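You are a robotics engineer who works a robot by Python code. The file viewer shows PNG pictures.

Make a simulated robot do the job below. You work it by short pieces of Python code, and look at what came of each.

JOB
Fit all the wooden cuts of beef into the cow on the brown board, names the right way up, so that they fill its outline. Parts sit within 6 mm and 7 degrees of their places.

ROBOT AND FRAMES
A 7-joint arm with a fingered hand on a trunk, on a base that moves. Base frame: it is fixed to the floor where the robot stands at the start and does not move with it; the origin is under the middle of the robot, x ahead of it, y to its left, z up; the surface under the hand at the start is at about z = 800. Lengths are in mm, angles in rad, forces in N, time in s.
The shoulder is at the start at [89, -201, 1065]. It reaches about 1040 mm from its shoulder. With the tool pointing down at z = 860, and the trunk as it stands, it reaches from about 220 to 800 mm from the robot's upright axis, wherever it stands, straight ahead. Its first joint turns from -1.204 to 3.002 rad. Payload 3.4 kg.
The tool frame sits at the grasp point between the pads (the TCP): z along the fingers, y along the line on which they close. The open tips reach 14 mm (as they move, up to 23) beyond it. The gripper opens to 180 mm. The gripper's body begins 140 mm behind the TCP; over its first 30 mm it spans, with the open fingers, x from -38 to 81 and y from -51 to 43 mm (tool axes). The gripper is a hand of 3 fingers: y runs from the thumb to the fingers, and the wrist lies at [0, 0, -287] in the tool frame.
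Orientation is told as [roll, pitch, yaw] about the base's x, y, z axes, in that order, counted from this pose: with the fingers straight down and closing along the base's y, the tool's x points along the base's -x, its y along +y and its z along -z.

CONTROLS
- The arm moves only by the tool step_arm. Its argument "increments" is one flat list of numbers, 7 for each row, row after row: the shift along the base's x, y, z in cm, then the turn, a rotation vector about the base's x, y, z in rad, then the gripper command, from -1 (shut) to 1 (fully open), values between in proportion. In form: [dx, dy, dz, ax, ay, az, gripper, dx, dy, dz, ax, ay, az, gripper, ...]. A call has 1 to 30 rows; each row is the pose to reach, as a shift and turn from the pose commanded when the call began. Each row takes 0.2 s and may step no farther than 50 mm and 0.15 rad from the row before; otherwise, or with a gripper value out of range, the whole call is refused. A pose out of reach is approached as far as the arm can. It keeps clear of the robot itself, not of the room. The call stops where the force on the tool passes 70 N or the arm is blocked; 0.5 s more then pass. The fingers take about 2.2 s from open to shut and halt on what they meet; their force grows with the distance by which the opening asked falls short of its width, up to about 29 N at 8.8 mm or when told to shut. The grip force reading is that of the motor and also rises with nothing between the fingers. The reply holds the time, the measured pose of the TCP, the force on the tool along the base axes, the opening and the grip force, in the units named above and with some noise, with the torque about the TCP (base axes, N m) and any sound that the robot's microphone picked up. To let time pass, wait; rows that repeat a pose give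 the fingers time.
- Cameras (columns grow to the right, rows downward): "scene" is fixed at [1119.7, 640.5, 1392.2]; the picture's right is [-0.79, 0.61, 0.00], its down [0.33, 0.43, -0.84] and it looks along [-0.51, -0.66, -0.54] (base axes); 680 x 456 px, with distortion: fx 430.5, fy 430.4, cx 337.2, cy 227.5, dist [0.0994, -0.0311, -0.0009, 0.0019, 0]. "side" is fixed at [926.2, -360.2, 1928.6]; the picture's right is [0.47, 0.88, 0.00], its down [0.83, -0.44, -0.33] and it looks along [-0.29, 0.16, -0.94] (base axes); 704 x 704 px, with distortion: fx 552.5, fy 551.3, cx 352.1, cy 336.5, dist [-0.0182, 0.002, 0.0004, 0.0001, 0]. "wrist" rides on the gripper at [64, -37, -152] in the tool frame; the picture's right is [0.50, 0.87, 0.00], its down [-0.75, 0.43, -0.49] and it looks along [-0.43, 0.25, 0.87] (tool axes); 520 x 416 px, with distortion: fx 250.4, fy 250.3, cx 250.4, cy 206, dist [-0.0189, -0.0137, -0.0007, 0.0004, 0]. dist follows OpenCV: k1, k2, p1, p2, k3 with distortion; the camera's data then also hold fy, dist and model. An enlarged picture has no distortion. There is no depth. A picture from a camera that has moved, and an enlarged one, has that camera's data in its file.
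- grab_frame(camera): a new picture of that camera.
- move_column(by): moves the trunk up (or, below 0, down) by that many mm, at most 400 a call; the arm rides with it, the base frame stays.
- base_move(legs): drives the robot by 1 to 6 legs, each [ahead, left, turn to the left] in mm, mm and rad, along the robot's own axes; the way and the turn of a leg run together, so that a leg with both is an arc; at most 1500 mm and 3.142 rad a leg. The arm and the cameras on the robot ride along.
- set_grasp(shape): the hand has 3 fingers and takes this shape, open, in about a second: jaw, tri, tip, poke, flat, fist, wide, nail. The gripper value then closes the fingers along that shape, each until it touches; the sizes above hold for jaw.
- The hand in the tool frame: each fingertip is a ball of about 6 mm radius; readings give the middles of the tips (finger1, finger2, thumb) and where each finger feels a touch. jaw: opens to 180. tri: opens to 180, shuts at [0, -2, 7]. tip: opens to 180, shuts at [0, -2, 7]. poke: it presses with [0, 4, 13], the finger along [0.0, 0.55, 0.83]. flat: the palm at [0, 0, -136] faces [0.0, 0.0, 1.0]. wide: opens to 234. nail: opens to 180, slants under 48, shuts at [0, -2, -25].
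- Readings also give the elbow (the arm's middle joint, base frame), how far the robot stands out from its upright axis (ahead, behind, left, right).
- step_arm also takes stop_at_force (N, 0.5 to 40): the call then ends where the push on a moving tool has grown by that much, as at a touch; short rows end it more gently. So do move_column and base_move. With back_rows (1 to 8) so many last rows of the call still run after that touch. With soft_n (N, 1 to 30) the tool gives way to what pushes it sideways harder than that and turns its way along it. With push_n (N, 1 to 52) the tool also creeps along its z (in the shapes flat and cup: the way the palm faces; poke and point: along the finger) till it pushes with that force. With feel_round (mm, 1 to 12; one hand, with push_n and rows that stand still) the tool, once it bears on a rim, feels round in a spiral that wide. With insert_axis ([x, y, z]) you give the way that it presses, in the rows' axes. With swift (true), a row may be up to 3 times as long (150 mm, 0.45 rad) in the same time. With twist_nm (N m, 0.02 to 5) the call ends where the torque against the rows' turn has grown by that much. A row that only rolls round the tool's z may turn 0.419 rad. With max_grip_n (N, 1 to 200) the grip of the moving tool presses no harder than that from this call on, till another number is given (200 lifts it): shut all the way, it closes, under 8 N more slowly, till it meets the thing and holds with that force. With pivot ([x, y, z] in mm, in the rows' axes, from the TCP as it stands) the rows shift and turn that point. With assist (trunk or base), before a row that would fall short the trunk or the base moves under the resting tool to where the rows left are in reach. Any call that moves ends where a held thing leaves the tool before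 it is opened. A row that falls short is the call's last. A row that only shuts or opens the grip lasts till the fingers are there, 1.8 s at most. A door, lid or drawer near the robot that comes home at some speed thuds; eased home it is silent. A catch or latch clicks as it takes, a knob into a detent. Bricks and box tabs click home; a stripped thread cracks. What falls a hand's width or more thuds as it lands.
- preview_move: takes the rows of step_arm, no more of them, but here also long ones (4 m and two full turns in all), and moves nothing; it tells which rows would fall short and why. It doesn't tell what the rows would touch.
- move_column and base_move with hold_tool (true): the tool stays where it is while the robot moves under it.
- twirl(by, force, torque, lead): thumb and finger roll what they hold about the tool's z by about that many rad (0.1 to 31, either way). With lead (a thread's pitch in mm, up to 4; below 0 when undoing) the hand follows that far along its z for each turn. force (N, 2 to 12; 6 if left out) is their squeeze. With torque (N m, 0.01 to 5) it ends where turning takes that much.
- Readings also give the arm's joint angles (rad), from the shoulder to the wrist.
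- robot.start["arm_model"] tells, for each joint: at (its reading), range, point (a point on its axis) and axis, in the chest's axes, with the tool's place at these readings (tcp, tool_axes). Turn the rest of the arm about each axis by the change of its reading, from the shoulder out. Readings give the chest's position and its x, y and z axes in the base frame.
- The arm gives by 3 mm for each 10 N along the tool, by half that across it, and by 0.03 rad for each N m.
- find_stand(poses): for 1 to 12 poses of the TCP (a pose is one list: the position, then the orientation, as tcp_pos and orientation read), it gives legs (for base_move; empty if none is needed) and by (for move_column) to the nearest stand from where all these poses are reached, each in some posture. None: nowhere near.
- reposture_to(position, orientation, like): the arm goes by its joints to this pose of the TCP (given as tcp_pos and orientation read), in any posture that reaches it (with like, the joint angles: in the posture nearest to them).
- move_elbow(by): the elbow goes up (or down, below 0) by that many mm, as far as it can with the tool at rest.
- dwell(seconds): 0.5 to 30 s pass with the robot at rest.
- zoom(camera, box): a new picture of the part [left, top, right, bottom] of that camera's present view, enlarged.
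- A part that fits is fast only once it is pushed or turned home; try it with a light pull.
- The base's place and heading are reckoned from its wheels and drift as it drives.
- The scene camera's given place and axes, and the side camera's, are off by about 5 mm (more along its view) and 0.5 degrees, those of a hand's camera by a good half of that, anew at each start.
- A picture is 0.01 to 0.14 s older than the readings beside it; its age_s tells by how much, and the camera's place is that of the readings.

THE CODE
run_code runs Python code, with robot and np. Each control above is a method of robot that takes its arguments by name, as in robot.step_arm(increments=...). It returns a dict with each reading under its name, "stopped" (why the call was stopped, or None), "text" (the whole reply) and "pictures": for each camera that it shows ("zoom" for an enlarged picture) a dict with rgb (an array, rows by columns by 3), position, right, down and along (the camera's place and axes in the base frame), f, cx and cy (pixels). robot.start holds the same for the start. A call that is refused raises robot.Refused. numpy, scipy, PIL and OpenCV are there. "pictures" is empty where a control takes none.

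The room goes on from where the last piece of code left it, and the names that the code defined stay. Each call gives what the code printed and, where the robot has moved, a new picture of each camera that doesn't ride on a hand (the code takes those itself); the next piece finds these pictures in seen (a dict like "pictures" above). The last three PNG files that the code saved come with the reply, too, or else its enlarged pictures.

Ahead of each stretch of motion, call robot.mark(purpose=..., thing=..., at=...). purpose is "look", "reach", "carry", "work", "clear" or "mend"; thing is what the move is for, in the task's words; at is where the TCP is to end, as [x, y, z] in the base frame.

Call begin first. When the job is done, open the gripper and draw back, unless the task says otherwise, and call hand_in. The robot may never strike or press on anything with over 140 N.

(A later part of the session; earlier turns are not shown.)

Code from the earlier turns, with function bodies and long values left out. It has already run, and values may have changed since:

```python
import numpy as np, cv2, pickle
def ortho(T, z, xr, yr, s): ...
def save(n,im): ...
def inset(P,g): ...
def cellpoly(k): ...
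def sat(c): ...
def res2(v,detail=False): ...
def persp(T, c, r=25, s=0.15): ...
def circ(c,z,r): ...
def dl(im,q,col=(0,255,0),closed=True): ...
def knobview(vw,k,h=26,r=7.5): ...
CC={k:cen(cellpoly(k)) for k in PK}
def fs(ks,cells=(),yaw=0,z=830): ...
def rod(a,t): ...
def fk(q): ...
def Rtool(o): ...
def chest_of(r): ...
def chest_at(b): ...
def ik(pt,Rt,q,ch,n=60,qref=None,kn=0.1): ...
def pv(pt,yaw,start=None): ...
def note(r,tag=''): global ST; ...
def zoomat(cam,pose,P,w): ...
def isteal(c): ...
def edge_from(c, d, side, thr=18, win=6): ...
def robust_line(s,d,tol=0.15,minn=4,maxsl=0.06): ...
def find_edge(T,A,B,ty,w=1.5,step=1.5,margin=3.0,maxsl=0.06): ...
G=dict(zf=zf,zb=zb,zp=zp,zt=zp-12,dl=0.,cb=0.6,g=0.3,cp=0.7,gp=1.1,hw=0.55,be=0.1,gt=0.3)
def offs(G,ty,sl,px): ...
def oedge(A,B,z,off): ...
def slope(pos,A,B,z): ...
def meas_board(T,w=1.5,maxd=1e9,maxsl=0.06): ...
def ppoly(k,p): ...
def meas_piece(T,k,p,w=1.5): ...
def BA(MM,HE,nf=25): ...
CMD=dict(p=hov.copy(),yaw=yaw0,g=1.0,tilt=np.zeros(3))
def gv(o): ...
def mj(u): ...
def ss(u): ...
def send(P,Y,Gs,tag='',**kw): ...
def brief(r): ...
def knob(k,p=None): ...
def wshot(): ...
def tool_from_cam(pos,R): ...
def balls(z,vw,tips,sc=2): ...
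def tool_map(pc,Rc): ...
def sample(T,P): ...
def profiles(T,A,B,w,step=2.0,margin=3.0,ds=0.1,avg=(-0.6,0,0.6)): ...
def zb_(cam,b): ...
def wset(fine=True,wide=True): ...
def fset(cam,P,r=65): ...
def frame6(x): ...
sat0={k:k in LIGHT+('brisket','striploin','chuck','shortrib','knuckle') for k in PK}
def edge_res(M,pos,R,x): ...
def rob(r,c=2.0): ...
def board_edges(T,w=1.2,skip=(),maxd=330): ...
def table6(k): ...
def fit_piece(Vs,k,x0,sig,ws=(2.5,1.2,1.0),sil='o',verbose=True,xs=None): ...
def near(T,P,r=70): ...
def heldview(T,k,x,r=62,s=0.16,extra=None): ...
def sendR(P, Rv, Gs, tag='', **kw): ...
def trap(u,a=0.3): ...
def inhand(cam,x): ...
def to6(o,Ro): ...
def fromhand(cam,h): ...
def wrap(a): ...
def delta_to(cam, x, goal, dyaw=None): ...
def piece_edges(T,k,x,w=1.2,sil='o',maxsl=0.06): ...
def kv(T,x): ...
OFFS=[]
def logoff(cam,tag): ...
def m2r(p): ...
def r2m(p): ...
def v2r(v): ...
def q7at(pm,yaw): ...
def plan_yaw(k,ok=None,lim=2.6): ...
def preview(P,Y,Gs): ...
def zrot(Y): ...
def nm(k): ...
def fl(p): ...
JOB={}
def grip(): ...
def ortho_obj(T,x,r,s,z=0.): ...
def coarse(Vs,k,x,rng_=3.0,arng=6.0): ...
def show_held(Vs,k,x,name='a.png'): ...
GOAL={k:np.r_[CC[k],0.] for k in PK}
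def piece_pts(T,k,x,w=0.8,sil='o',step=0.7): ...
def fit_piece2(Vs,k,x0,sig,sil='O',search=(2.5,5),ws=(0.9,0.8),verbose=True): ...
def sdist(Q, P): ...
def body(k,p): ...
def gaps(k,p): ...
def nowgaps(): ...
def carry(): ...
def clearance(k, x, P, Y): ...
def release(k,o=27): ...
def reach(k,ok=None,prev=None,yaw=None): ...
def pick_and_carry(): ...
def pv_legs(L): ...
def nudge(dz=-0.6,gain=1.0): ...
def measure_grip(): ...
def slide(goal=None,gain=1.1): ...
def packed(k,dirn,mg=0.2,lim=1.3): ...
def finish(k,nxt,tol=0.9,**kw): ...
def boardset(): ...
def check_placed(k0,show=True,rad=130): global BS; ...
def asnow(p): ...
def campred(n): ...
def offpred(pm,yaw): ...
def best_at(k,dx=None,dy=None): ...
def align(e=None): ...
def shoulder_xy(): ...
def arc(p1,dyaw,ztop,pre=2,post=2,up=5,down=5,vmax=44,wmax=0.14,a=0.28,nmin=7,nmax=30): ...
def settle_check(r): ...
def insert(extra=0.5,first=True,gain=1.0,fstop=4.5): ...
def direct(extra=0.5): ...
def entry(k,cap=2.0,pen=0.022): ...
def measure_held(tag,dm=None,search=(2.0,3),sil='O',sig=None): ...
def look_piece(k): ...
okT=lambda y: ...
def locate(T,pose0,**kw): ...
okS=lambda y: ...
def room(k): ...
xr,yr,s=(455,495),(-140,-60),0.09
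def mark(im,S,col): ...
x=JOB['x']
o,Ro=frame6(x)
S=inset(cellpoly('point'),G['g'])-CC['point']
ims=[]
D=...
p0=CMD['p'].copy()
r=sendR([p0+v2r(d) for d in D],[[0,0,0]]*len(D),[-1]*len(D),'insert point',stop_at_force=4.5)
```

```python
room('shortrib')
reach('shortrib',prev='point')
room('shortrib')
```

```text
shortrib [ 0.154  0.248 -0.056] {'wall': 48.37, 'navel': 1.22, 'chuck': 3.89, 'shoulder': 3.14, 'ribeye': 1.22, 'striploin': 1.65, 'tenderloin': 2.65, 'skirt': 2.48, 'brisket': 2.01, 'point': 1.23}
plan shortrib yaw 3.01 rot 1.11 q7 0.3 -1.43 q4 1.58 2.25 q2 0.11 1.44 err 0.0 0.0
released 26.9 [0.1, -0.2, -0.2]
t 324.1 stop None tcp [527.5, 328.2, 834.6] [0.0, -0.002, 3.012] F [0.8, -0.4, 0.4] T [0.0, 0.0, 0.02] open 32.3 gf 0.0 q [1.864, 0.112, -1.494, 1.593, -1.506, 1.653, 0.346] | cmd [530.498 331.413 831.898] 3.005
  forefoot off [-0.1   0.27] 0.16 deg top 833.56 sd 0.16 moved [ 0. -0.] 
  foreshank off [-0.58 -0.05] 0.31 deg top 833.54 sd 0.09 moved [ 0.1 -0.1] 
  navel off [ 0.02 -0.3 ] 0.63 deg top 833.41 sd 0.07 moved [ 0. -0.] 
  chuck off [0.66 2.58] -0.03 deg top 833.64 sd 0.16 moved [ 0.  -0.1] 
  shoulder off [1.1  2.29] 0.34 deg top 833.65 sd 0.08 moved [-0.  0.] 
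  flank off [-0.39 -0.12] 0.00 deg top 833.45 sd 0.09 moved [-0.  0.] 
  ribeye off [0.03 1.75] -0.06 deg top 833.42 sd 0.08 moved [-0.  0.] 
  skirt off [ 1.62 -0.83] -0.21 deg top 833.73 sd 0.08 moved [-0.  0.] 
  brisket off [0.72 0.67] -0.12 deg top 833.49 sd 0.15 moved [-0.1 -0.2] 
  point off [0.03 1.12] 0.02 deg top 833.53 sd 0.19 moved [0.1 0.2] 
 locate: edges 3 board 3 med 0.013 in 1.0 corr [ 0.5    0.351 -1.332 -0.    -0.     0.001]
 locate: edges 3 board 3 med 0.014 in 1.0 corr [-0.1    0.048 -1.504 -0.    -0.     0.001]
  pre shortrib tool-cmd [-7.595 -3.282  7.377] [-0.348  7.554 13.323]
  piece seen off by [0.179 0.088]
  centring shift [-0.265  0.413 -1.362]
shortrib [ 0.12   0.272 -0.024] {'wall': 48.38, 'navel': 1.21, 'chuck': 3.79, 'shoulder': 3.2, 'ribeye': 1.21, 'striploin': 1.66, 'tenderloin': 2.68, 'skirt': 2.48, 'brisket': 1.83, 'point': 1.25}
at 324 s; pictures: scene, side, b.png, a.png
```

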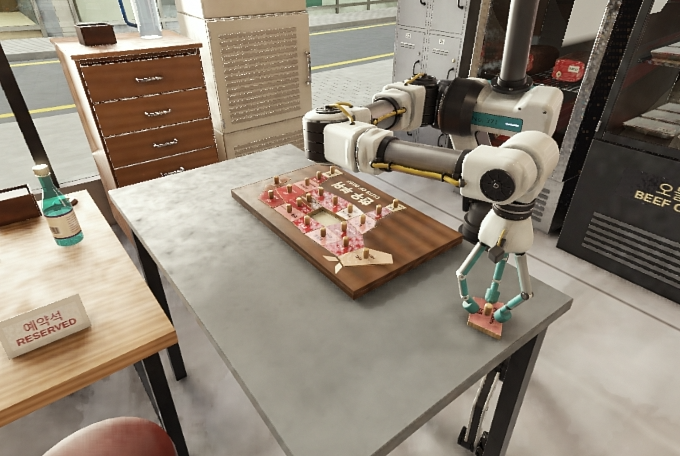

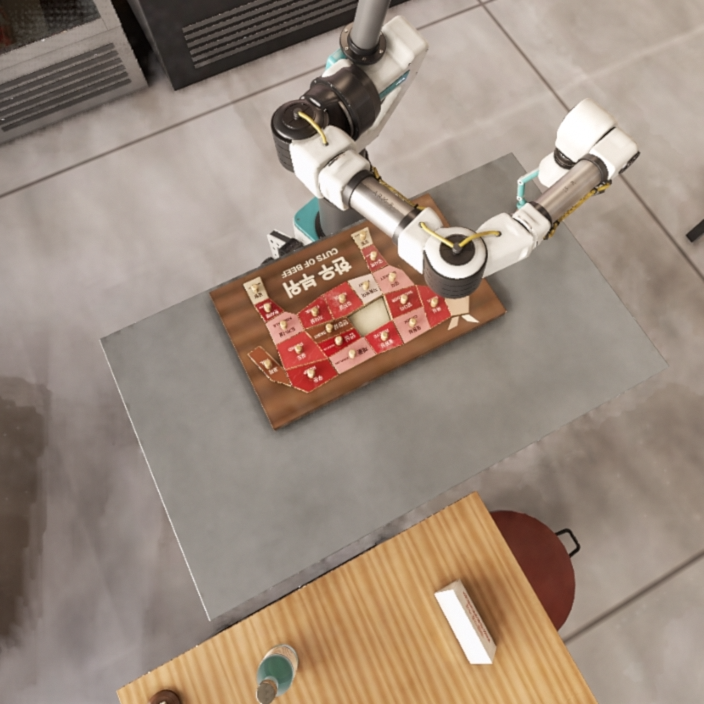

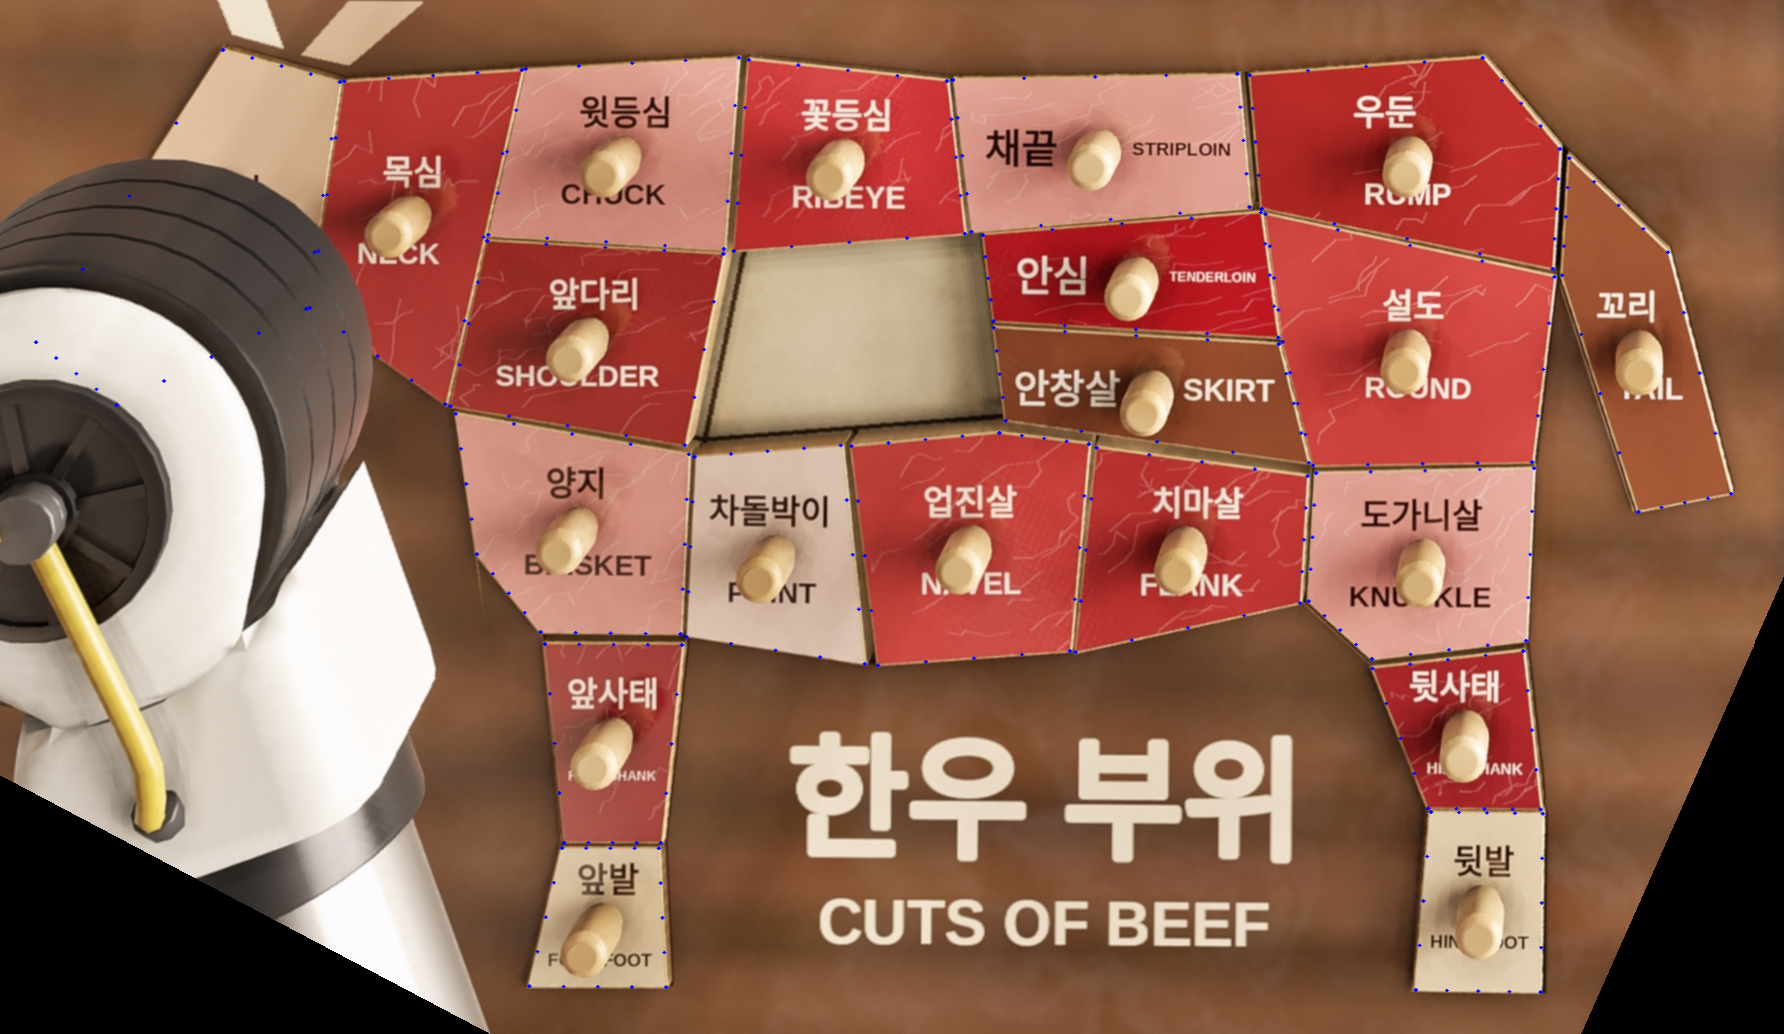

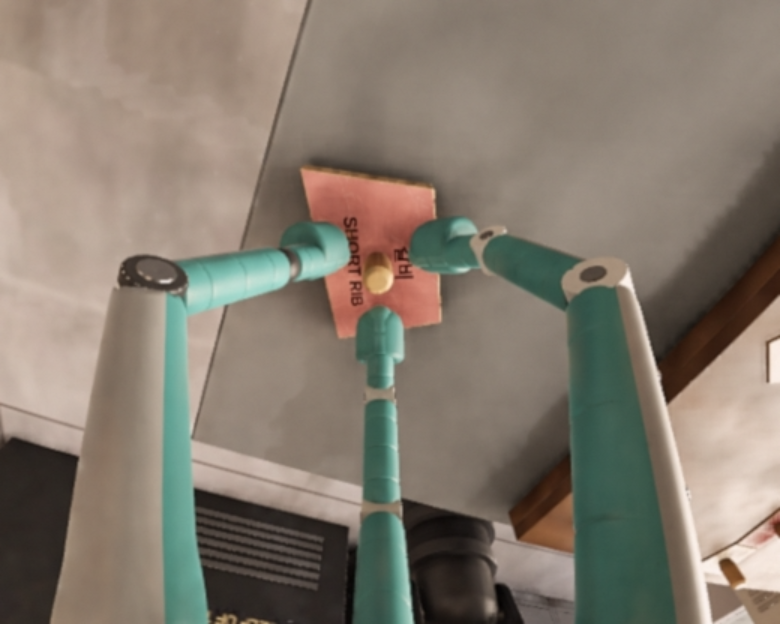

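```python
GOAL['shortrib']=np.r_[CC['shortrib']+[0.12,0.3],0.0]
JOB['d'][2]=-0.9
pick_and_carry()
```

```text
t 325.6 stop None tcp [528.6, 330.1, 832.9] [0.0, -0.004, 3.012] F [-0.8, -0.8, -0.4] T [0.0, 0.01, -0.03] open 16.0 gf 15.0 q [1.861, 0.11, -1.497, 1.592, -1.508, 1.649, 0.344] | cmd [530.498 331.413 830.998] 3.005
  touch [[5.5, 2.3, 5.1], [-5.5, 2.3, 5.4], [-1.3, -10.0, 5.4]]
 locate: no landmarks, kept the guess
  grip shortrib tool-cmd [-7.595 -3.282  7.377] [-0.348  7.554 13.323]
  coarse moved [array([-1. ,  0.6]), array([-1.2,  1.4]), array([-0.8,  0.3])] 2.5
 piece shortrib [521.476 329.818 816.445] deg [-61.319   0.205  -0.055] sd [0.129 0.078 0.209] [0.068 0.287 0.239] bias [0.356 0.109 0.   ]
    0 O0(56):0.02/0.06 p0(54):0.02/0.09 O2(81):0.07/0.04 p2(50):-0.06/-0.02 p3(65):-0.05/-0.08
    1 O1(25):-0.05/-0.14 O2(6):0.22/0.06 e3(80):0.24/0.46
  piece in tool [-1.46  -1.527 21.939] turned by 2.48
  entry offset [-0.037  0.156] 0.0 {'wall': 48.39, 'navel': 1.21, 'chuck': 3.64, 'shoulder': 3.05, 'ribeye': 1.21, 'striploin': 1.66, 'tenderloin': 2.87, 'skirt': 2.66, 'brisket': 1.65, 'point': 1.21} | at goal {'wall': 48.36, 'navel': 1.23, 'chuck': 3.76, 'shoulder': 3.19, 'ribeye': 1.19, 'striploin': 1.64, 'tenderloin': 2.71, 'skirt': 2.5, 'brisket': 1.81, 'point': 1.24}
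t 330.1 stop None tcp [572.1, -121.6, 865.0] [0.0, 0.0, -2.201] F [0.7, -0.9, -0.2] T [-0.02, -0.02, 0.0] open 17.0 gf 13.7 q [1.742, 1.419, -1.241, 2.25, -1.408, 1.792, -1.367] | cmd [ 573.277 -119.957  864.687] 4.0753
 locate: edges 40 board 2 med 0.088 in 0.76 corr [ 0.853 -1.542  1.563  0.001 -0.    -0.   ]
  hover shortrib tool-cmd [-4.339  1.276  4.559] [-1.093  1.113 12.774]
  expected [ 566.821 -118.997  847.31 ] [-0.027  0.474  0.029]
  coarse moved [array([-1.6,  3. ]), array([-3. ,  0.2]), array([-1.4,  1.8])] 0.5
 piece shortrib [ 566.284 -118.175  849.042] deg [-0.408  0.754 -0.316] sd [0.061 0.094 0.194] [0.1   0.295 0.331] bias [ 0.162 -0.081 -0.088]
    0 O0(25):0.02/0.09 p0(46):-0.03/-0.09 O2(59):0.04/0.41 p2(72):-0.03/-0.22 p3(79):0.08/-0.08
    1 e0(91):0.09/-0.43 e3(48):-0.27/-0.47
    2 e0(45):0.08/-0.05 e1(77):-0.63/-0.58 O3(10):-0.34/0.26
  ERR [0.393 1.796] deg -0.41 top 849.04
  gaps now {'wall': 48.18, 'navel': 1.51, 'chuck': 2.01, 'shoulder': 1.03, 'ribeye': 0.49, 'striploin': 1.8, 'tenderloin': 4.45, 'skirt': 4.28, 'brisket': 1.29, 'point': 1.82}
at 330 s; pictures: scene, side, c.png, a.png
```

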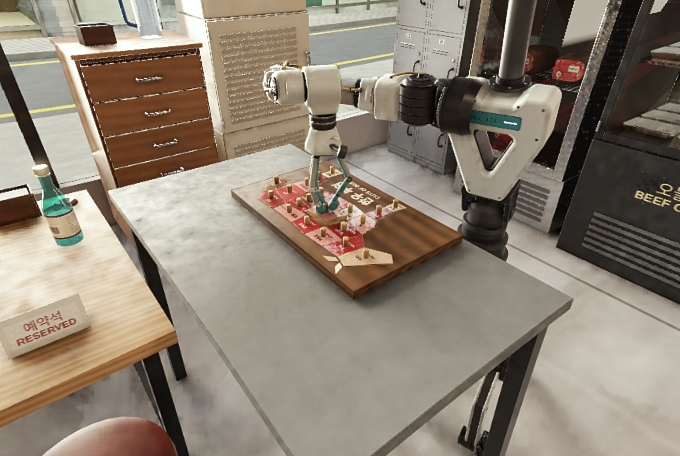

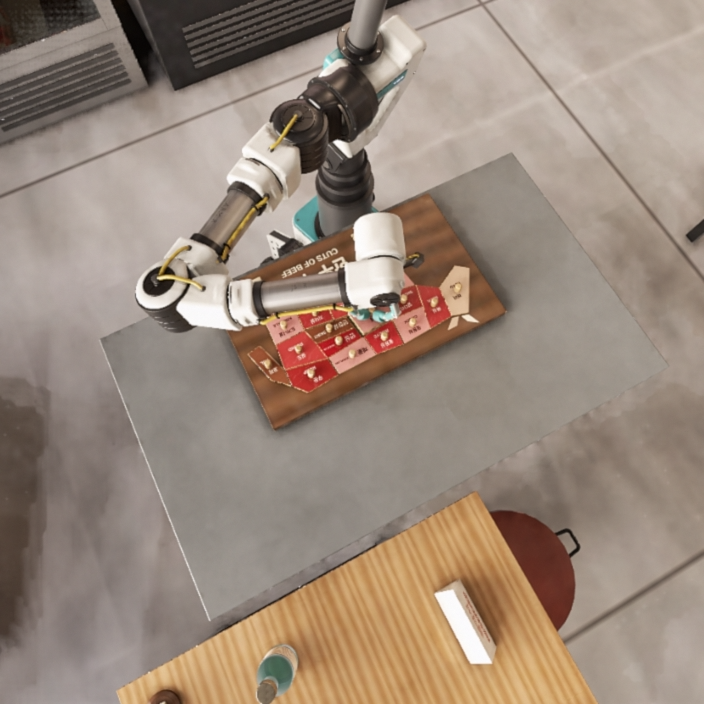

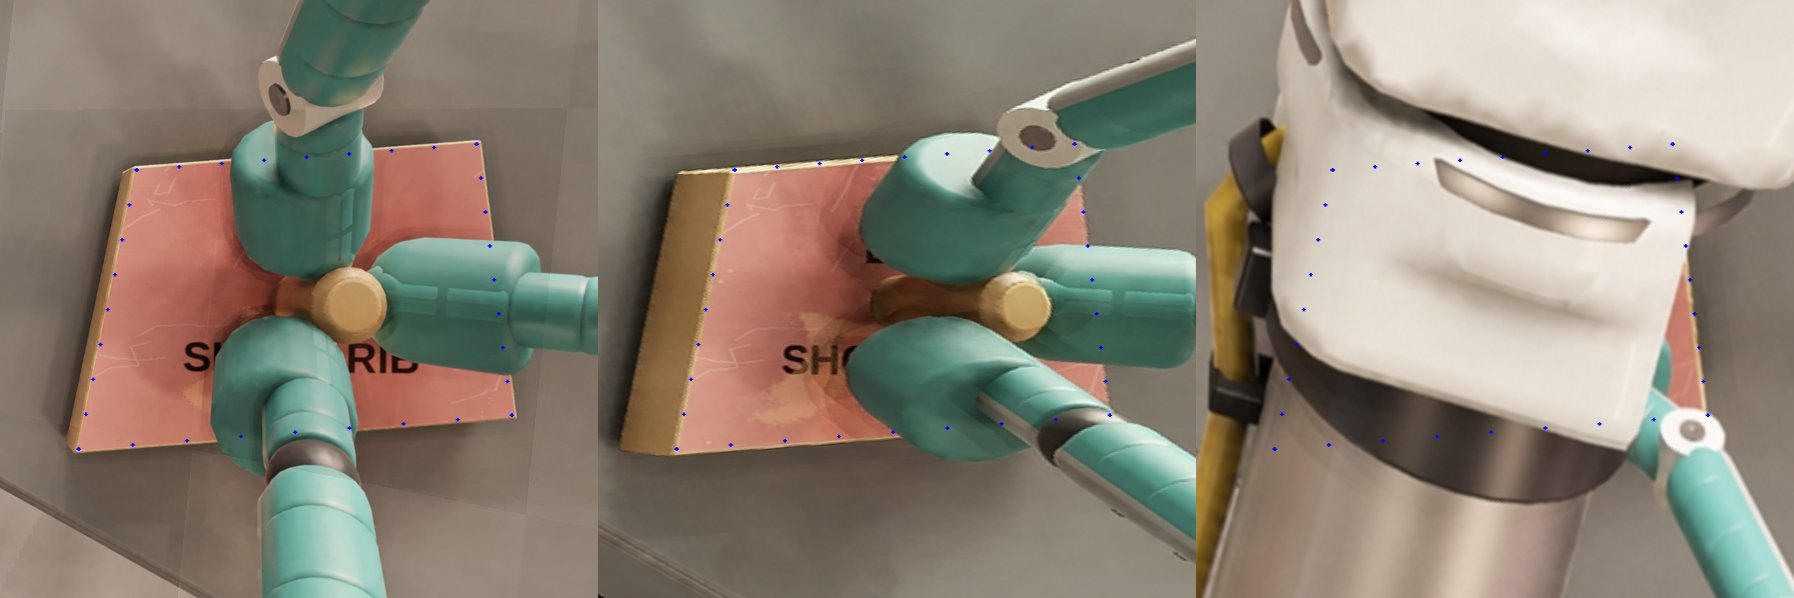

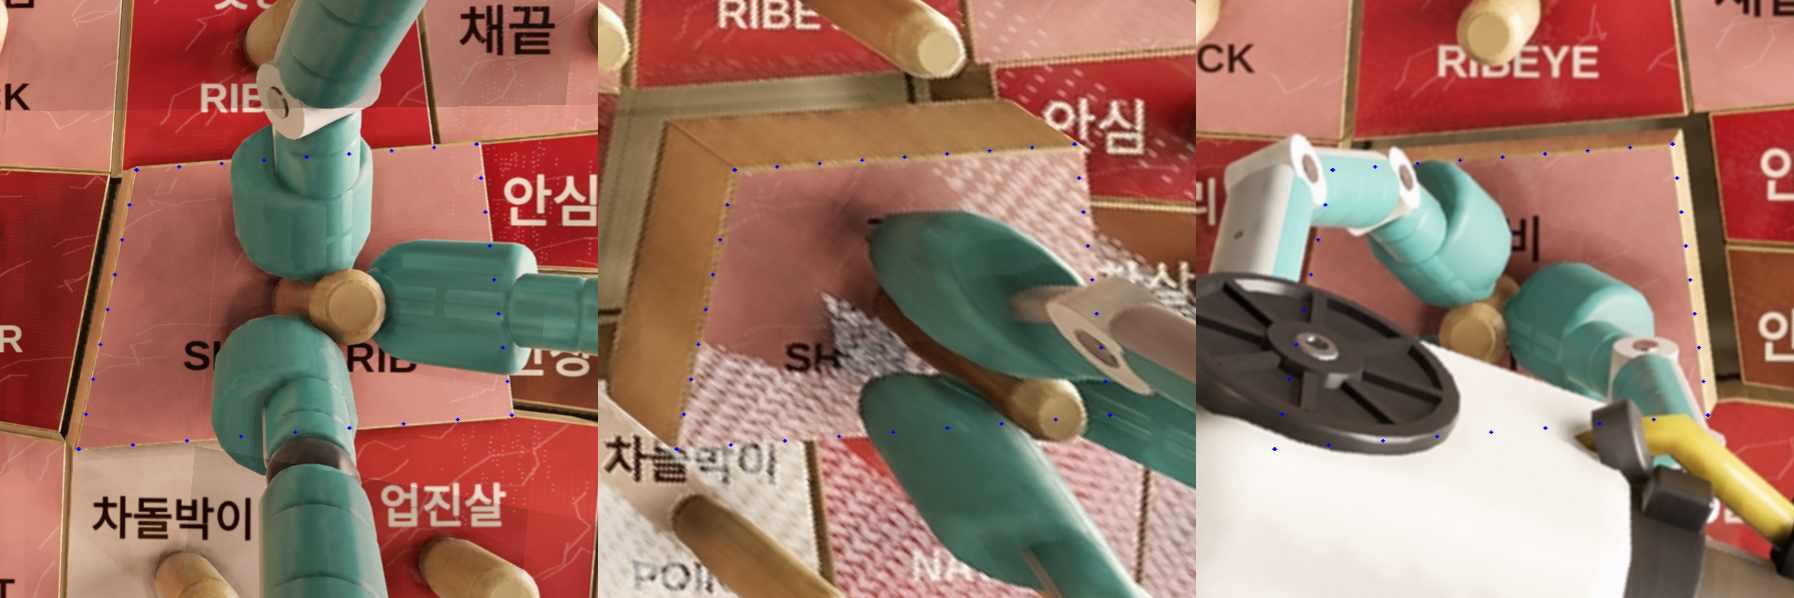

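```python
print(sat0['shortrib'],sat0['brisket'],sat0['point'],sat0['striploin'])
k='shortrib'
for st in ([0,0,0],[0.3,-0.6,0.5],[-0.5,-0.5,1.0]):
    x0=JOB['x']+np.r_[st,0,0,0]
    x,sd=fit_piece2(JOB['Vs'],k,x0,[1,1,1,.02,.02,.02],search=None,sil='O',ws=(1.2,0.9,0.8))
show_held(JOB['Vs'],k,x)
```

```text
True True True True
 piece shortrib [ 566.426 -117.984  849.868] deg [-0.606  0.311 -0.408] sd [0.039 0.087 0.15 ] [0.067 0.15  0.245] bias [ 0.013  0.093 -0.016]
    0 O0(47):0.01/0.06 p0(54):-0.15/-0.09 O1(38):0.08/-0.09 O2(63):0.02/0.02 p2(83):-0.07/0.02 p3(78):0.01/-0.02
    1 e0(90):0.47/0.41 O1(25):-0.06/0.36 e3(46):-0.09/-0.09
    2 e0(46):0.17/0.15 e1(77):-0.32/-0.17
 piece shortrib [ 566.431 -117.983  849.883] deg [-0.608  0.296 -0.372] sd [0.04  0.087 0.15 ] [0.068 0.152 0.247] bias [ 0.01   0.093 -0.016]
    0 O0(47):0.01/0.06 p0(54):-0.16/-0.10 O1(38):0.08/-0.10 O2(63):0.02/0.02 p2(83):-0.07/0.03 p3(79):0.01/-0.02
    1 e0(90):0.46/0.40 O1(26):-0.08/0.40 e3(46):-0.07/-0.09
    2 e0(46):0.17/0.14 e1(77):-0.32/-0.16
 piece shortrib [ 566.431 -117.977  849.897] deg [-0.605  0.289 -0.36 ] sd [0.04  0.087 0.15 ] [0.067 0.154 0.252] bias [ 0.007  0.093 -0.015]
    0 O0(47):0.01/0.06 p0(54):-0.15/-0.10 O1(37):0.09/-0.10 O2(63):0.02/0.02 p2(83):-0.07/0.02 p3(79):0.01/-0.02
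    1 e0(90):0.47/0.41 O1(26):-0.09/0.38 e3(46):-0.05/-0.08
    2 e0(46):0.17/0.14 e1(77):-0.31/-0.15
at 330 s; pictures: a.png
```

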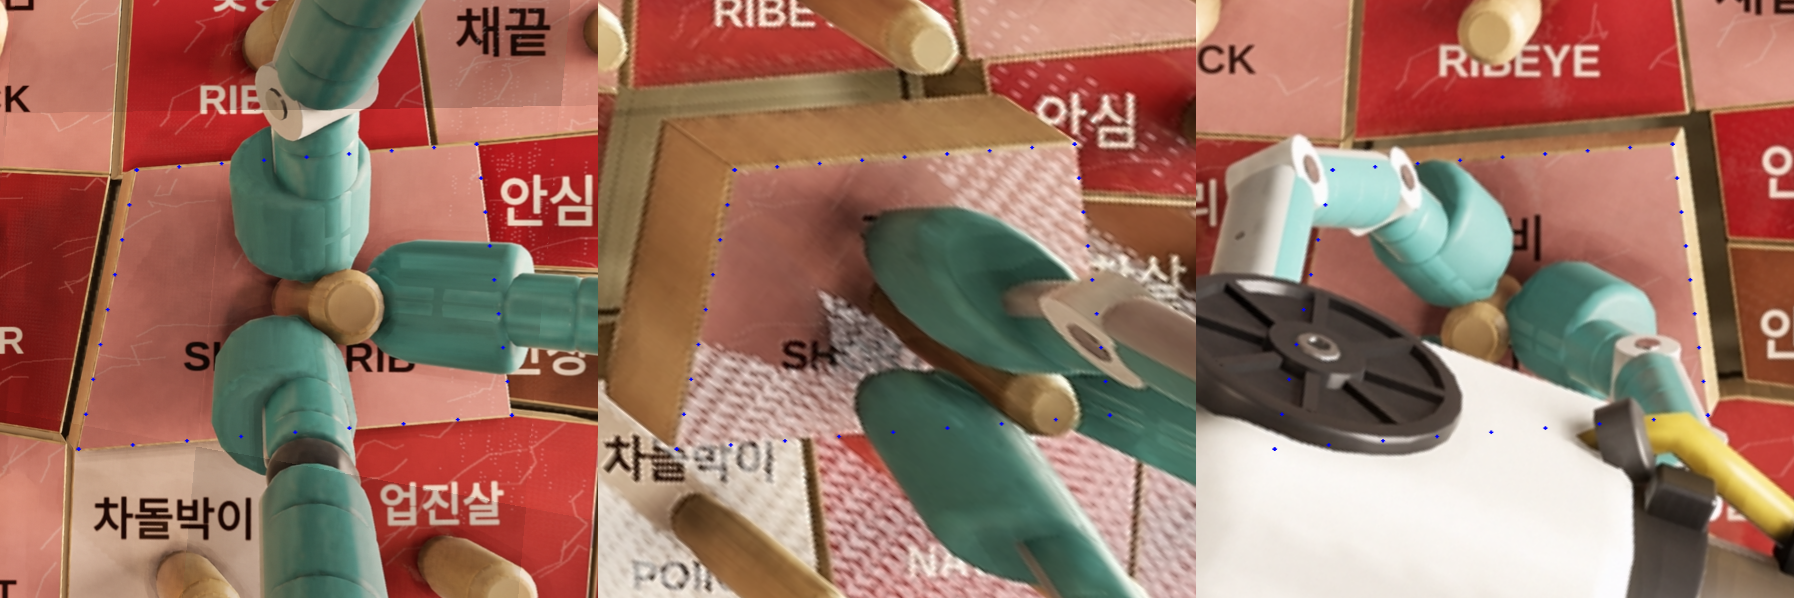

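```python
JOB.update(x=x,H=inhand(JOB['cam'],x))
gp_=align(JOB['e']-[0.2,0,0])
x,sd=fit_piece2(JOB['Vs'],k,JOB['x'],[1,1,1,.02,.02,.02],search=None,sil='O',ws=(1.2,0.9,0.8))
JOB.update(x=x,H=inhand(JOB['cam'],x)); print(nowgaps()); show_held(JOB['Vs'],k,x)
```

```text
t 330.9 stop None tcp [570.9, -123.7, 864.5] [-0.001, 0.001, -2.191] F [0.8, -0.4, -0.9] T [-0.02, 0.01, 0.01] open 17.2 gf 13.0 q [1.738, 1.429, -1.239, 2.255, -1.407, 1.789, -1.381] | cmd [ 572.492 -121.698  861.19 ] 4.0859
  asked [-0.775 -1.746 -3.498] 0.61
 locate: edges 41 board 2 med 0.078 in 0.78 corr [ 0.094  0.579 -0.836  0.003 -0.001  0.001]
 locate: edges 41 board 2 med 0.08 in 0.79 corr [-0.457  1.565 -2.089  0.001 -0.001  0.001]
  mouth shortrib tool-cmd [-4.989  1.129  7.088] [-0.208  1.567 11.272]
  expected [ 564.98 -119.87  848.93] [-0.082  0.344 -0.33 ]
  coarse moved [array([ 0.4, -0.2]), array([0.2, 0.4]), array([0. , 0.4])] 0.0
 piece shortrib [ 564.928 -119.728  848.931] deg [ 0.128  0.213 -0.661] sd [0.054 0.07  0.113] [0.087 0.169 0.238] bias [0.027 0.093 0.022]
    0 O0(15):0.41/0.33 p0(55):-0.20/-0.12 O1(37):0.10/-0.10 O2(72):0.02/0.02 p3(81):-0.03/-0.06
    1 e0(97):0.53/0.43 O1(28):0.03/0.02 e3(41):0.08/-0.00
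    2 e0(50):0.10/0.07 e1(77):-0.36/-0.21 O3(10):0.07/0.06
  ERR [-0.914  0.167] deg 0.13 top 848.93
  gaps now {'wall': 49.15, 'navel': 0.46, 'chuck': 4.1, 'shoulder': 3.28, 'ribeye': 1.97, 'striploin': 2.42, 'tenderloin': 3.01, 'skirt': 2.73, 'brisket': 1.6, 'point': 0.27}
 piece shortrib [ 564.917 -119.722  848.92 ] deg [ 0.142  0.233 -0.772] sd [0.054 0.071 0.118] [0.088 0.17  0.247] bias [0.029 0.084 0.029]
    0 O0(15):0.40/0.33 p0(55):-0.19/-0.12 O1(38):0.08/-0.07 O2(72):0.02/0.02 p3(81):-0.04/-0.06
    1 e0(97):0.61/0.49 O1(28):0.01/0.00 e3(41):0.04/0.01
    2 e0(49):0.09/0.09 e1(77):-0.35/-0.23 O3(10):0.08/0.06
  gaps now {'wall': 49.13, 'navel': 0.48, 'chuck': 4.09, 'shoulder': 3.28, 'ribeye': 1.95, 'striploin': 2.4, 'tenderloin': 3.02, 'skirt': 2.73, 'brisket': 1.6, 'point': 0.27}
0.2669319971200418
at 331 s; pictures: scene, side, a.png
```

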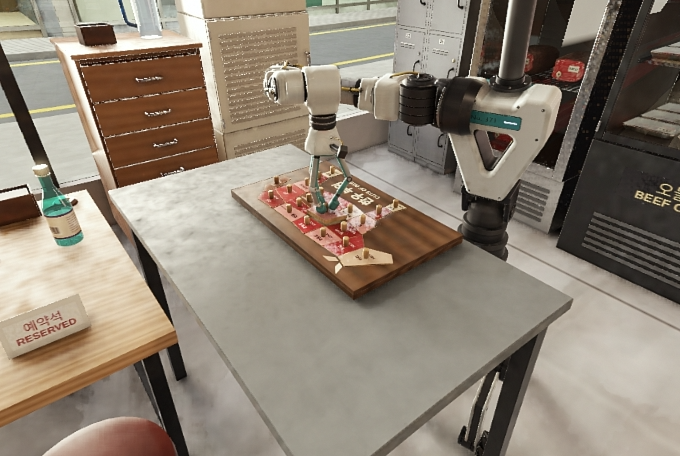

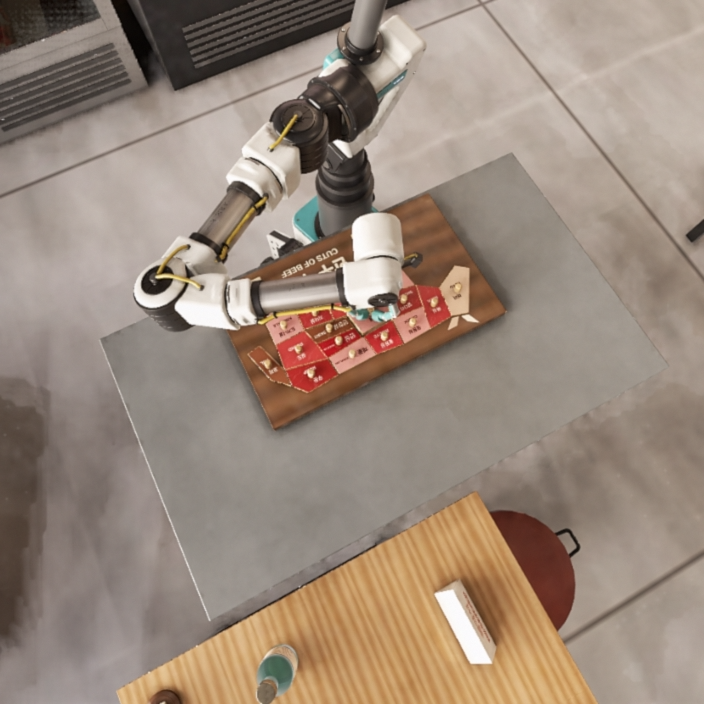

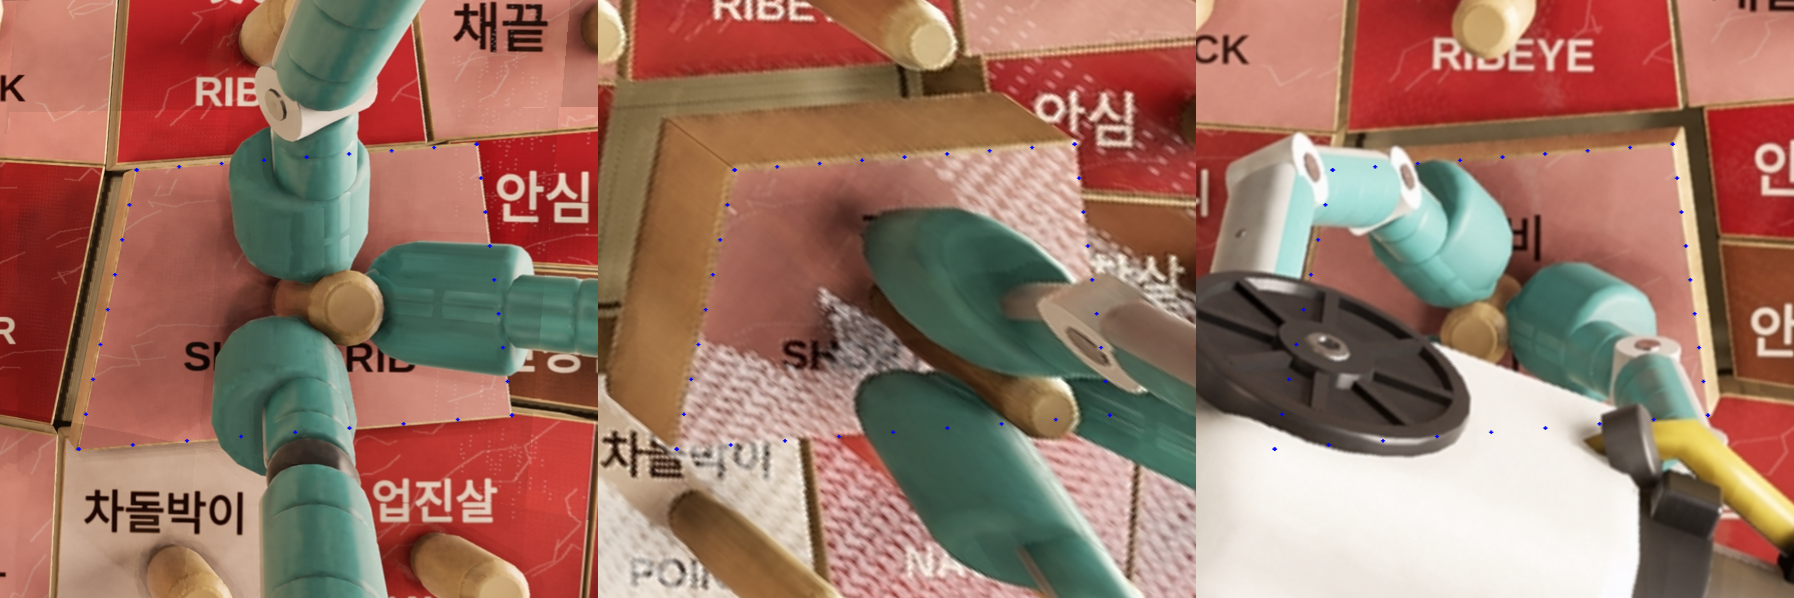

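```python
GOAL[k]=np.r_[CC[k]+[0.0,0.45],0.0]; JOB['e']=GOAL[k].copy()
insert(first=True,gain=1.0,fstop=4.0)
```

```text
t 332.8 stop None tcp [571.3, -123.2, 848.8] [-0.001, 0.001, -2.191] F [0.8, -0.3, 1.4] T [0.03, 0.02, 0.0] open 17.6 gf 13.5 q [1.707, 1.438, -1.255, 2.262, -1.44, 1.754, -1.391] | cmd [ 573.279 -121.735  845.369] 4.0859
  asked [  0.788  -0.032 -15.821] 0.0
 locate: edges 47 board 2 med 0.085 in 0.82 corr [ 0.684  1.251 -0.812  0.003 -0.001 -0.001]
 locate: edges 47 board 2 med 0.09 in 0.81 corr [ 0.539  0.691 -0.136  0.     0.    -0.   ]
  seated shortrib tool-cmd [-4.47   0.627  7.507] [ 0.239  1.868 11.458]
  expected [ 566.218 -120.253  833.52 ] [ 0.152  0.259 -0.754]
  coarse moved [array([-0.6, -0.4]), array([0.2, 0.2]), array([-0.2, -0.6])] -1.0
 piece shortrib [ 565.711 -120.368  833.355] deg [-0.634  0.043 -0.009] sd [0.059 0.079 0.124] [0.105 0.171 0.251] bias [0.004 0.081 0.104]
    0 p0(47):-0.01/-0.00 p1(40):0.01/-0.03 p2(79):0.03/0.02 p3(80):0.01/-0.03
    1 e0(85):0.17/0.16 e1(38):0.18/0.08 e2(46):0.01/0.02 e3(71):-0.19/0.53
    2 e0(65):0.01/0.06 e1(77):0.16/0.11 e3(13):0.78/0.15
  ERR [-0.103 -0.647] deg -0.63 top 833.35
  gaps now {'wall': 49.0, 'navel': 0.5, 'chuck': 4.43, 'shoulder': 3.29, 'ribeye': 1.16, 'striploin': 2.32, 'tenderloin': 2.11, 'skirt': 2.04, 'brisket': 2.07, 'point': 1.04}
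  SEATED
at 333 s; pictures: scene, side, a.png
```

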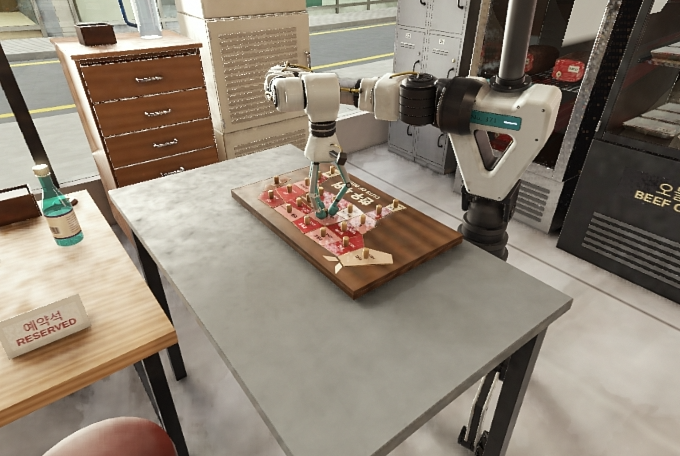

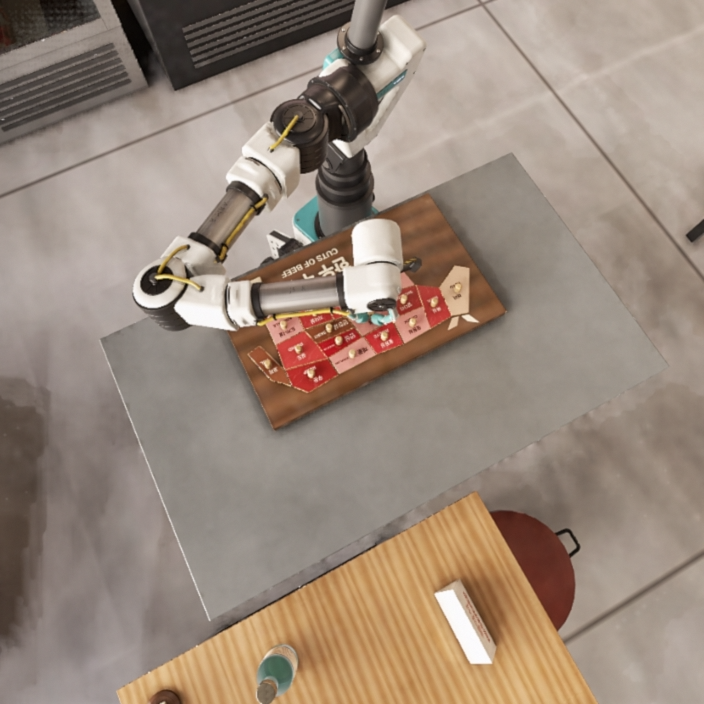

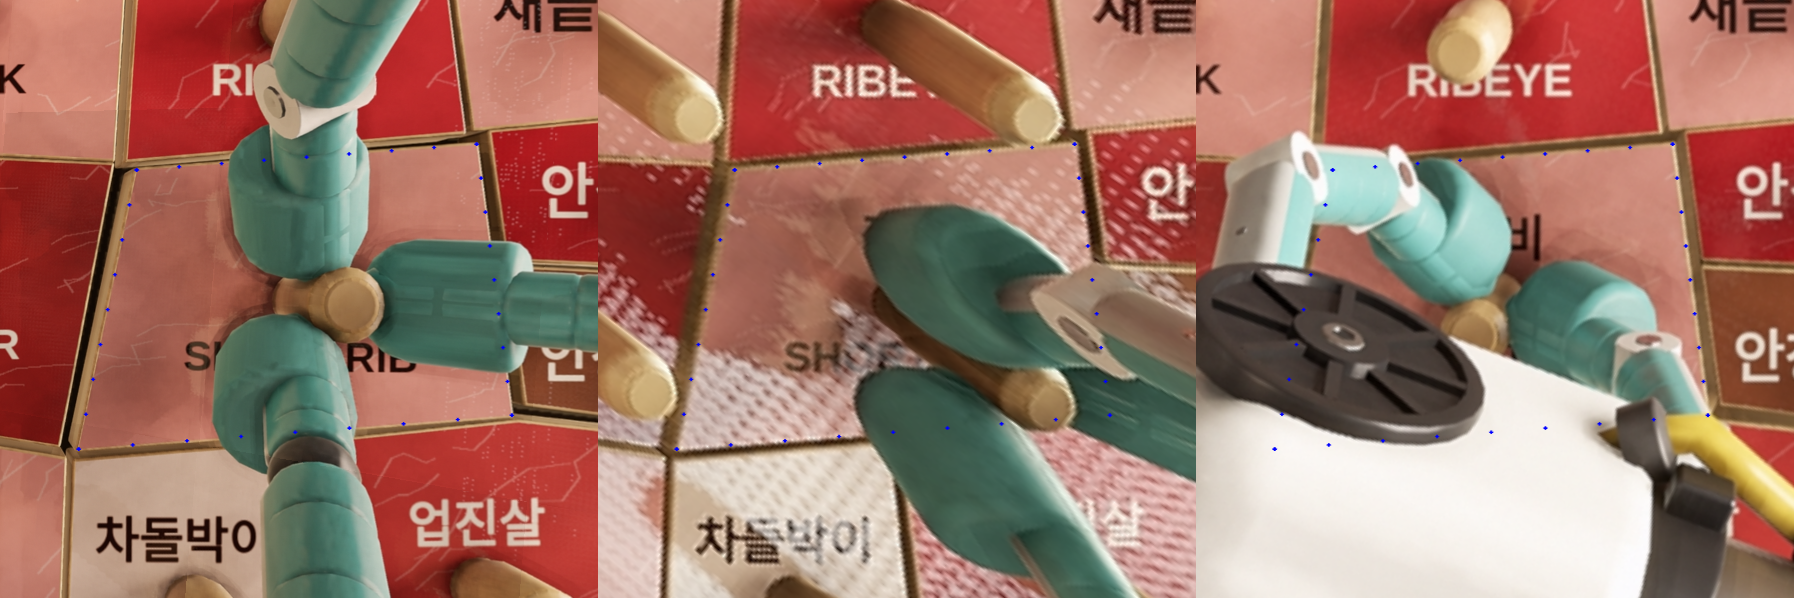

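```python
tgt=np.array([650.,-560.,960.]); a,q_,e_=q7at(tgt,0); y=min(CMD['yaw'],a+2.45); print(a,y,e_,q_)
n=20; p0=CMD['p'].copy(); i=np.arange(1,n+1)
ul=trap(np.clip((i-3)/(n-3),0,1),0.3)
z=np.array([5,17,36,56,72,84,93,100,105,109,112,113.5]+[114.6]*8); z*=(tgt[2]-p0[2])/z[-1]
P=[np.r_[p0[:2]+(tgt-p0)[:2]*u,p0[2]+h] for u,h in zip(ul,z)]; Y=[(y-CMD['yaw'])*u for u in ul]
g0=gv(27); Gs=[float(g0+(1-g0)*ss((j-5)/13)) for j in i]
print(np.round(np.linalg.norm(np.diff([p0]+P,axis=0),axis=1)),np.round(Gs,2))
preview(P,Y,Gs)
release('shortrib')
robot.mark(purpose='clear',thing=nm('shortrib'),at=fl(tgt))
r=sendR(P,zrot(Y),Gs,'draw back'); brief(r)
check_placed(None)
```

```text
1.2571382145180294 3.7071382145180296 6.99564553275527e-06 [ 1.187  1.842 -0.721  1.156 -1.529  1.866 -0.092]
[ 5. 12. 19. 20. 18. 22. 30. 37. 38. 38. 38. 37. 37. 37. 37. 36. 29. 18.  8.  1.] [-0.7  -0.7  -0.7  -0.7  -0.7  -0.67 -0.59 -0.47 -0.32 -0.14  0.05  0.25  0.44  0.62  0.77  0.89  0.97  1.    1.    1.  ]
released 26.0 [0.2, 0.0, -0.5]
t 339.3 stop None tcp [647.8, -562.2, 962.6] [0.004, -0.002, -2.571] F [-0.6, 0.1, 0.4] T [0.0, -0.02, -0.01] open 180.2 gf 0.1 q [0.991, 1.958, -0.682, 1.194, -1.358, 1.768, -2.454] | cmd [ 650. -560.  960.] 3.7071
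  head off [-0.02  0.58] 0.12 deg top 833.34 sd 0.13 moved [-0. -0.] 
  forefoot off [-0.1   0.28] 0.15 deg top 833.57 sd 0.16 moved [-0.  0.] 
  neck off [0.47 1.44] -0.21 deg top 833.73 sd 0.09 moved [-0.  -0.1] 
  foreshank off [-0.6  -0.05] 0.32 deg top 833.55 sd 0.09 moved [-0.  0.] 
  hindfoot off [0.65 0.26] -0.44 deg top 833.49 sd 0.19 moved [0. 0.] 
  navel off [ 0.02 -0.31] 0.63 deg top 833.47 sd 0.08 moved [-0. -0.] 
  chuck off [0.57 2.73] -0.02 deg top 833.67 sd 0.17 moved [-0.1  0.2] 
  shoulder off [1.13 2.26] 0.27 deg top 833.81 sd 0.07 moved [ 0. -0.] 
  hindshank off [-0.3   0.51] -0.15 deg top 833.40 sd 0.09 moved [-0.  0.] 
  knuckle off [ 0.67 -0.5 ] -0.05 deg top 833.47 sd 0.14 moved [0. 0.] 
  flank off [-0.39 -0.12] 0.01 deg top 833.43 sd 0.09 moved [-0.  0.] 
  tail off [-0.38 -0.25] -0.06 deg top 833.03 sd 0.08 moved [0. 0.] 
  rump off [0.37 0.51] 0.07 deg top 833.26 sd 0.07 moved [-0. -0.] 
  round off [ 0.57 -0.09] -0.48 deg top 833.51 sd 0.07 moved [-0.  0.] 
  ribeye off [0.05 1.69] -0.02 deg top 833.76 sd 0.08 moved [ 0.  -0.1] 
  striploin off [0.59 1.79] 0.14 deg top 833.59 sd 0.16 moved [-0.  -0.2] 
  tenderloin off [ 1.43 -1.22] -0.20 deg top 833.74 sd 0.07 moved [ 0.1 -0. ] 
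  skirt off [ 1.61 -0.85] -0.20 deg top 833.72 sd 0.08 moved [-0. -0.] 
  brisket off [0.72 0.66] -0.14 deg top 833.49 sd 0.15 moved [ 0. -0.] 
  point off [0.28 1.29] 0.07 deg top 833.42 sd 0.18 moved [0.3 0.2] 
  shortrib off [-0.05 -0.25] -0.55 deg top 833.48 sd 0.14 moved [ 0.1 -0. ]
at 339 s; pictures: scene, side, b.png
```

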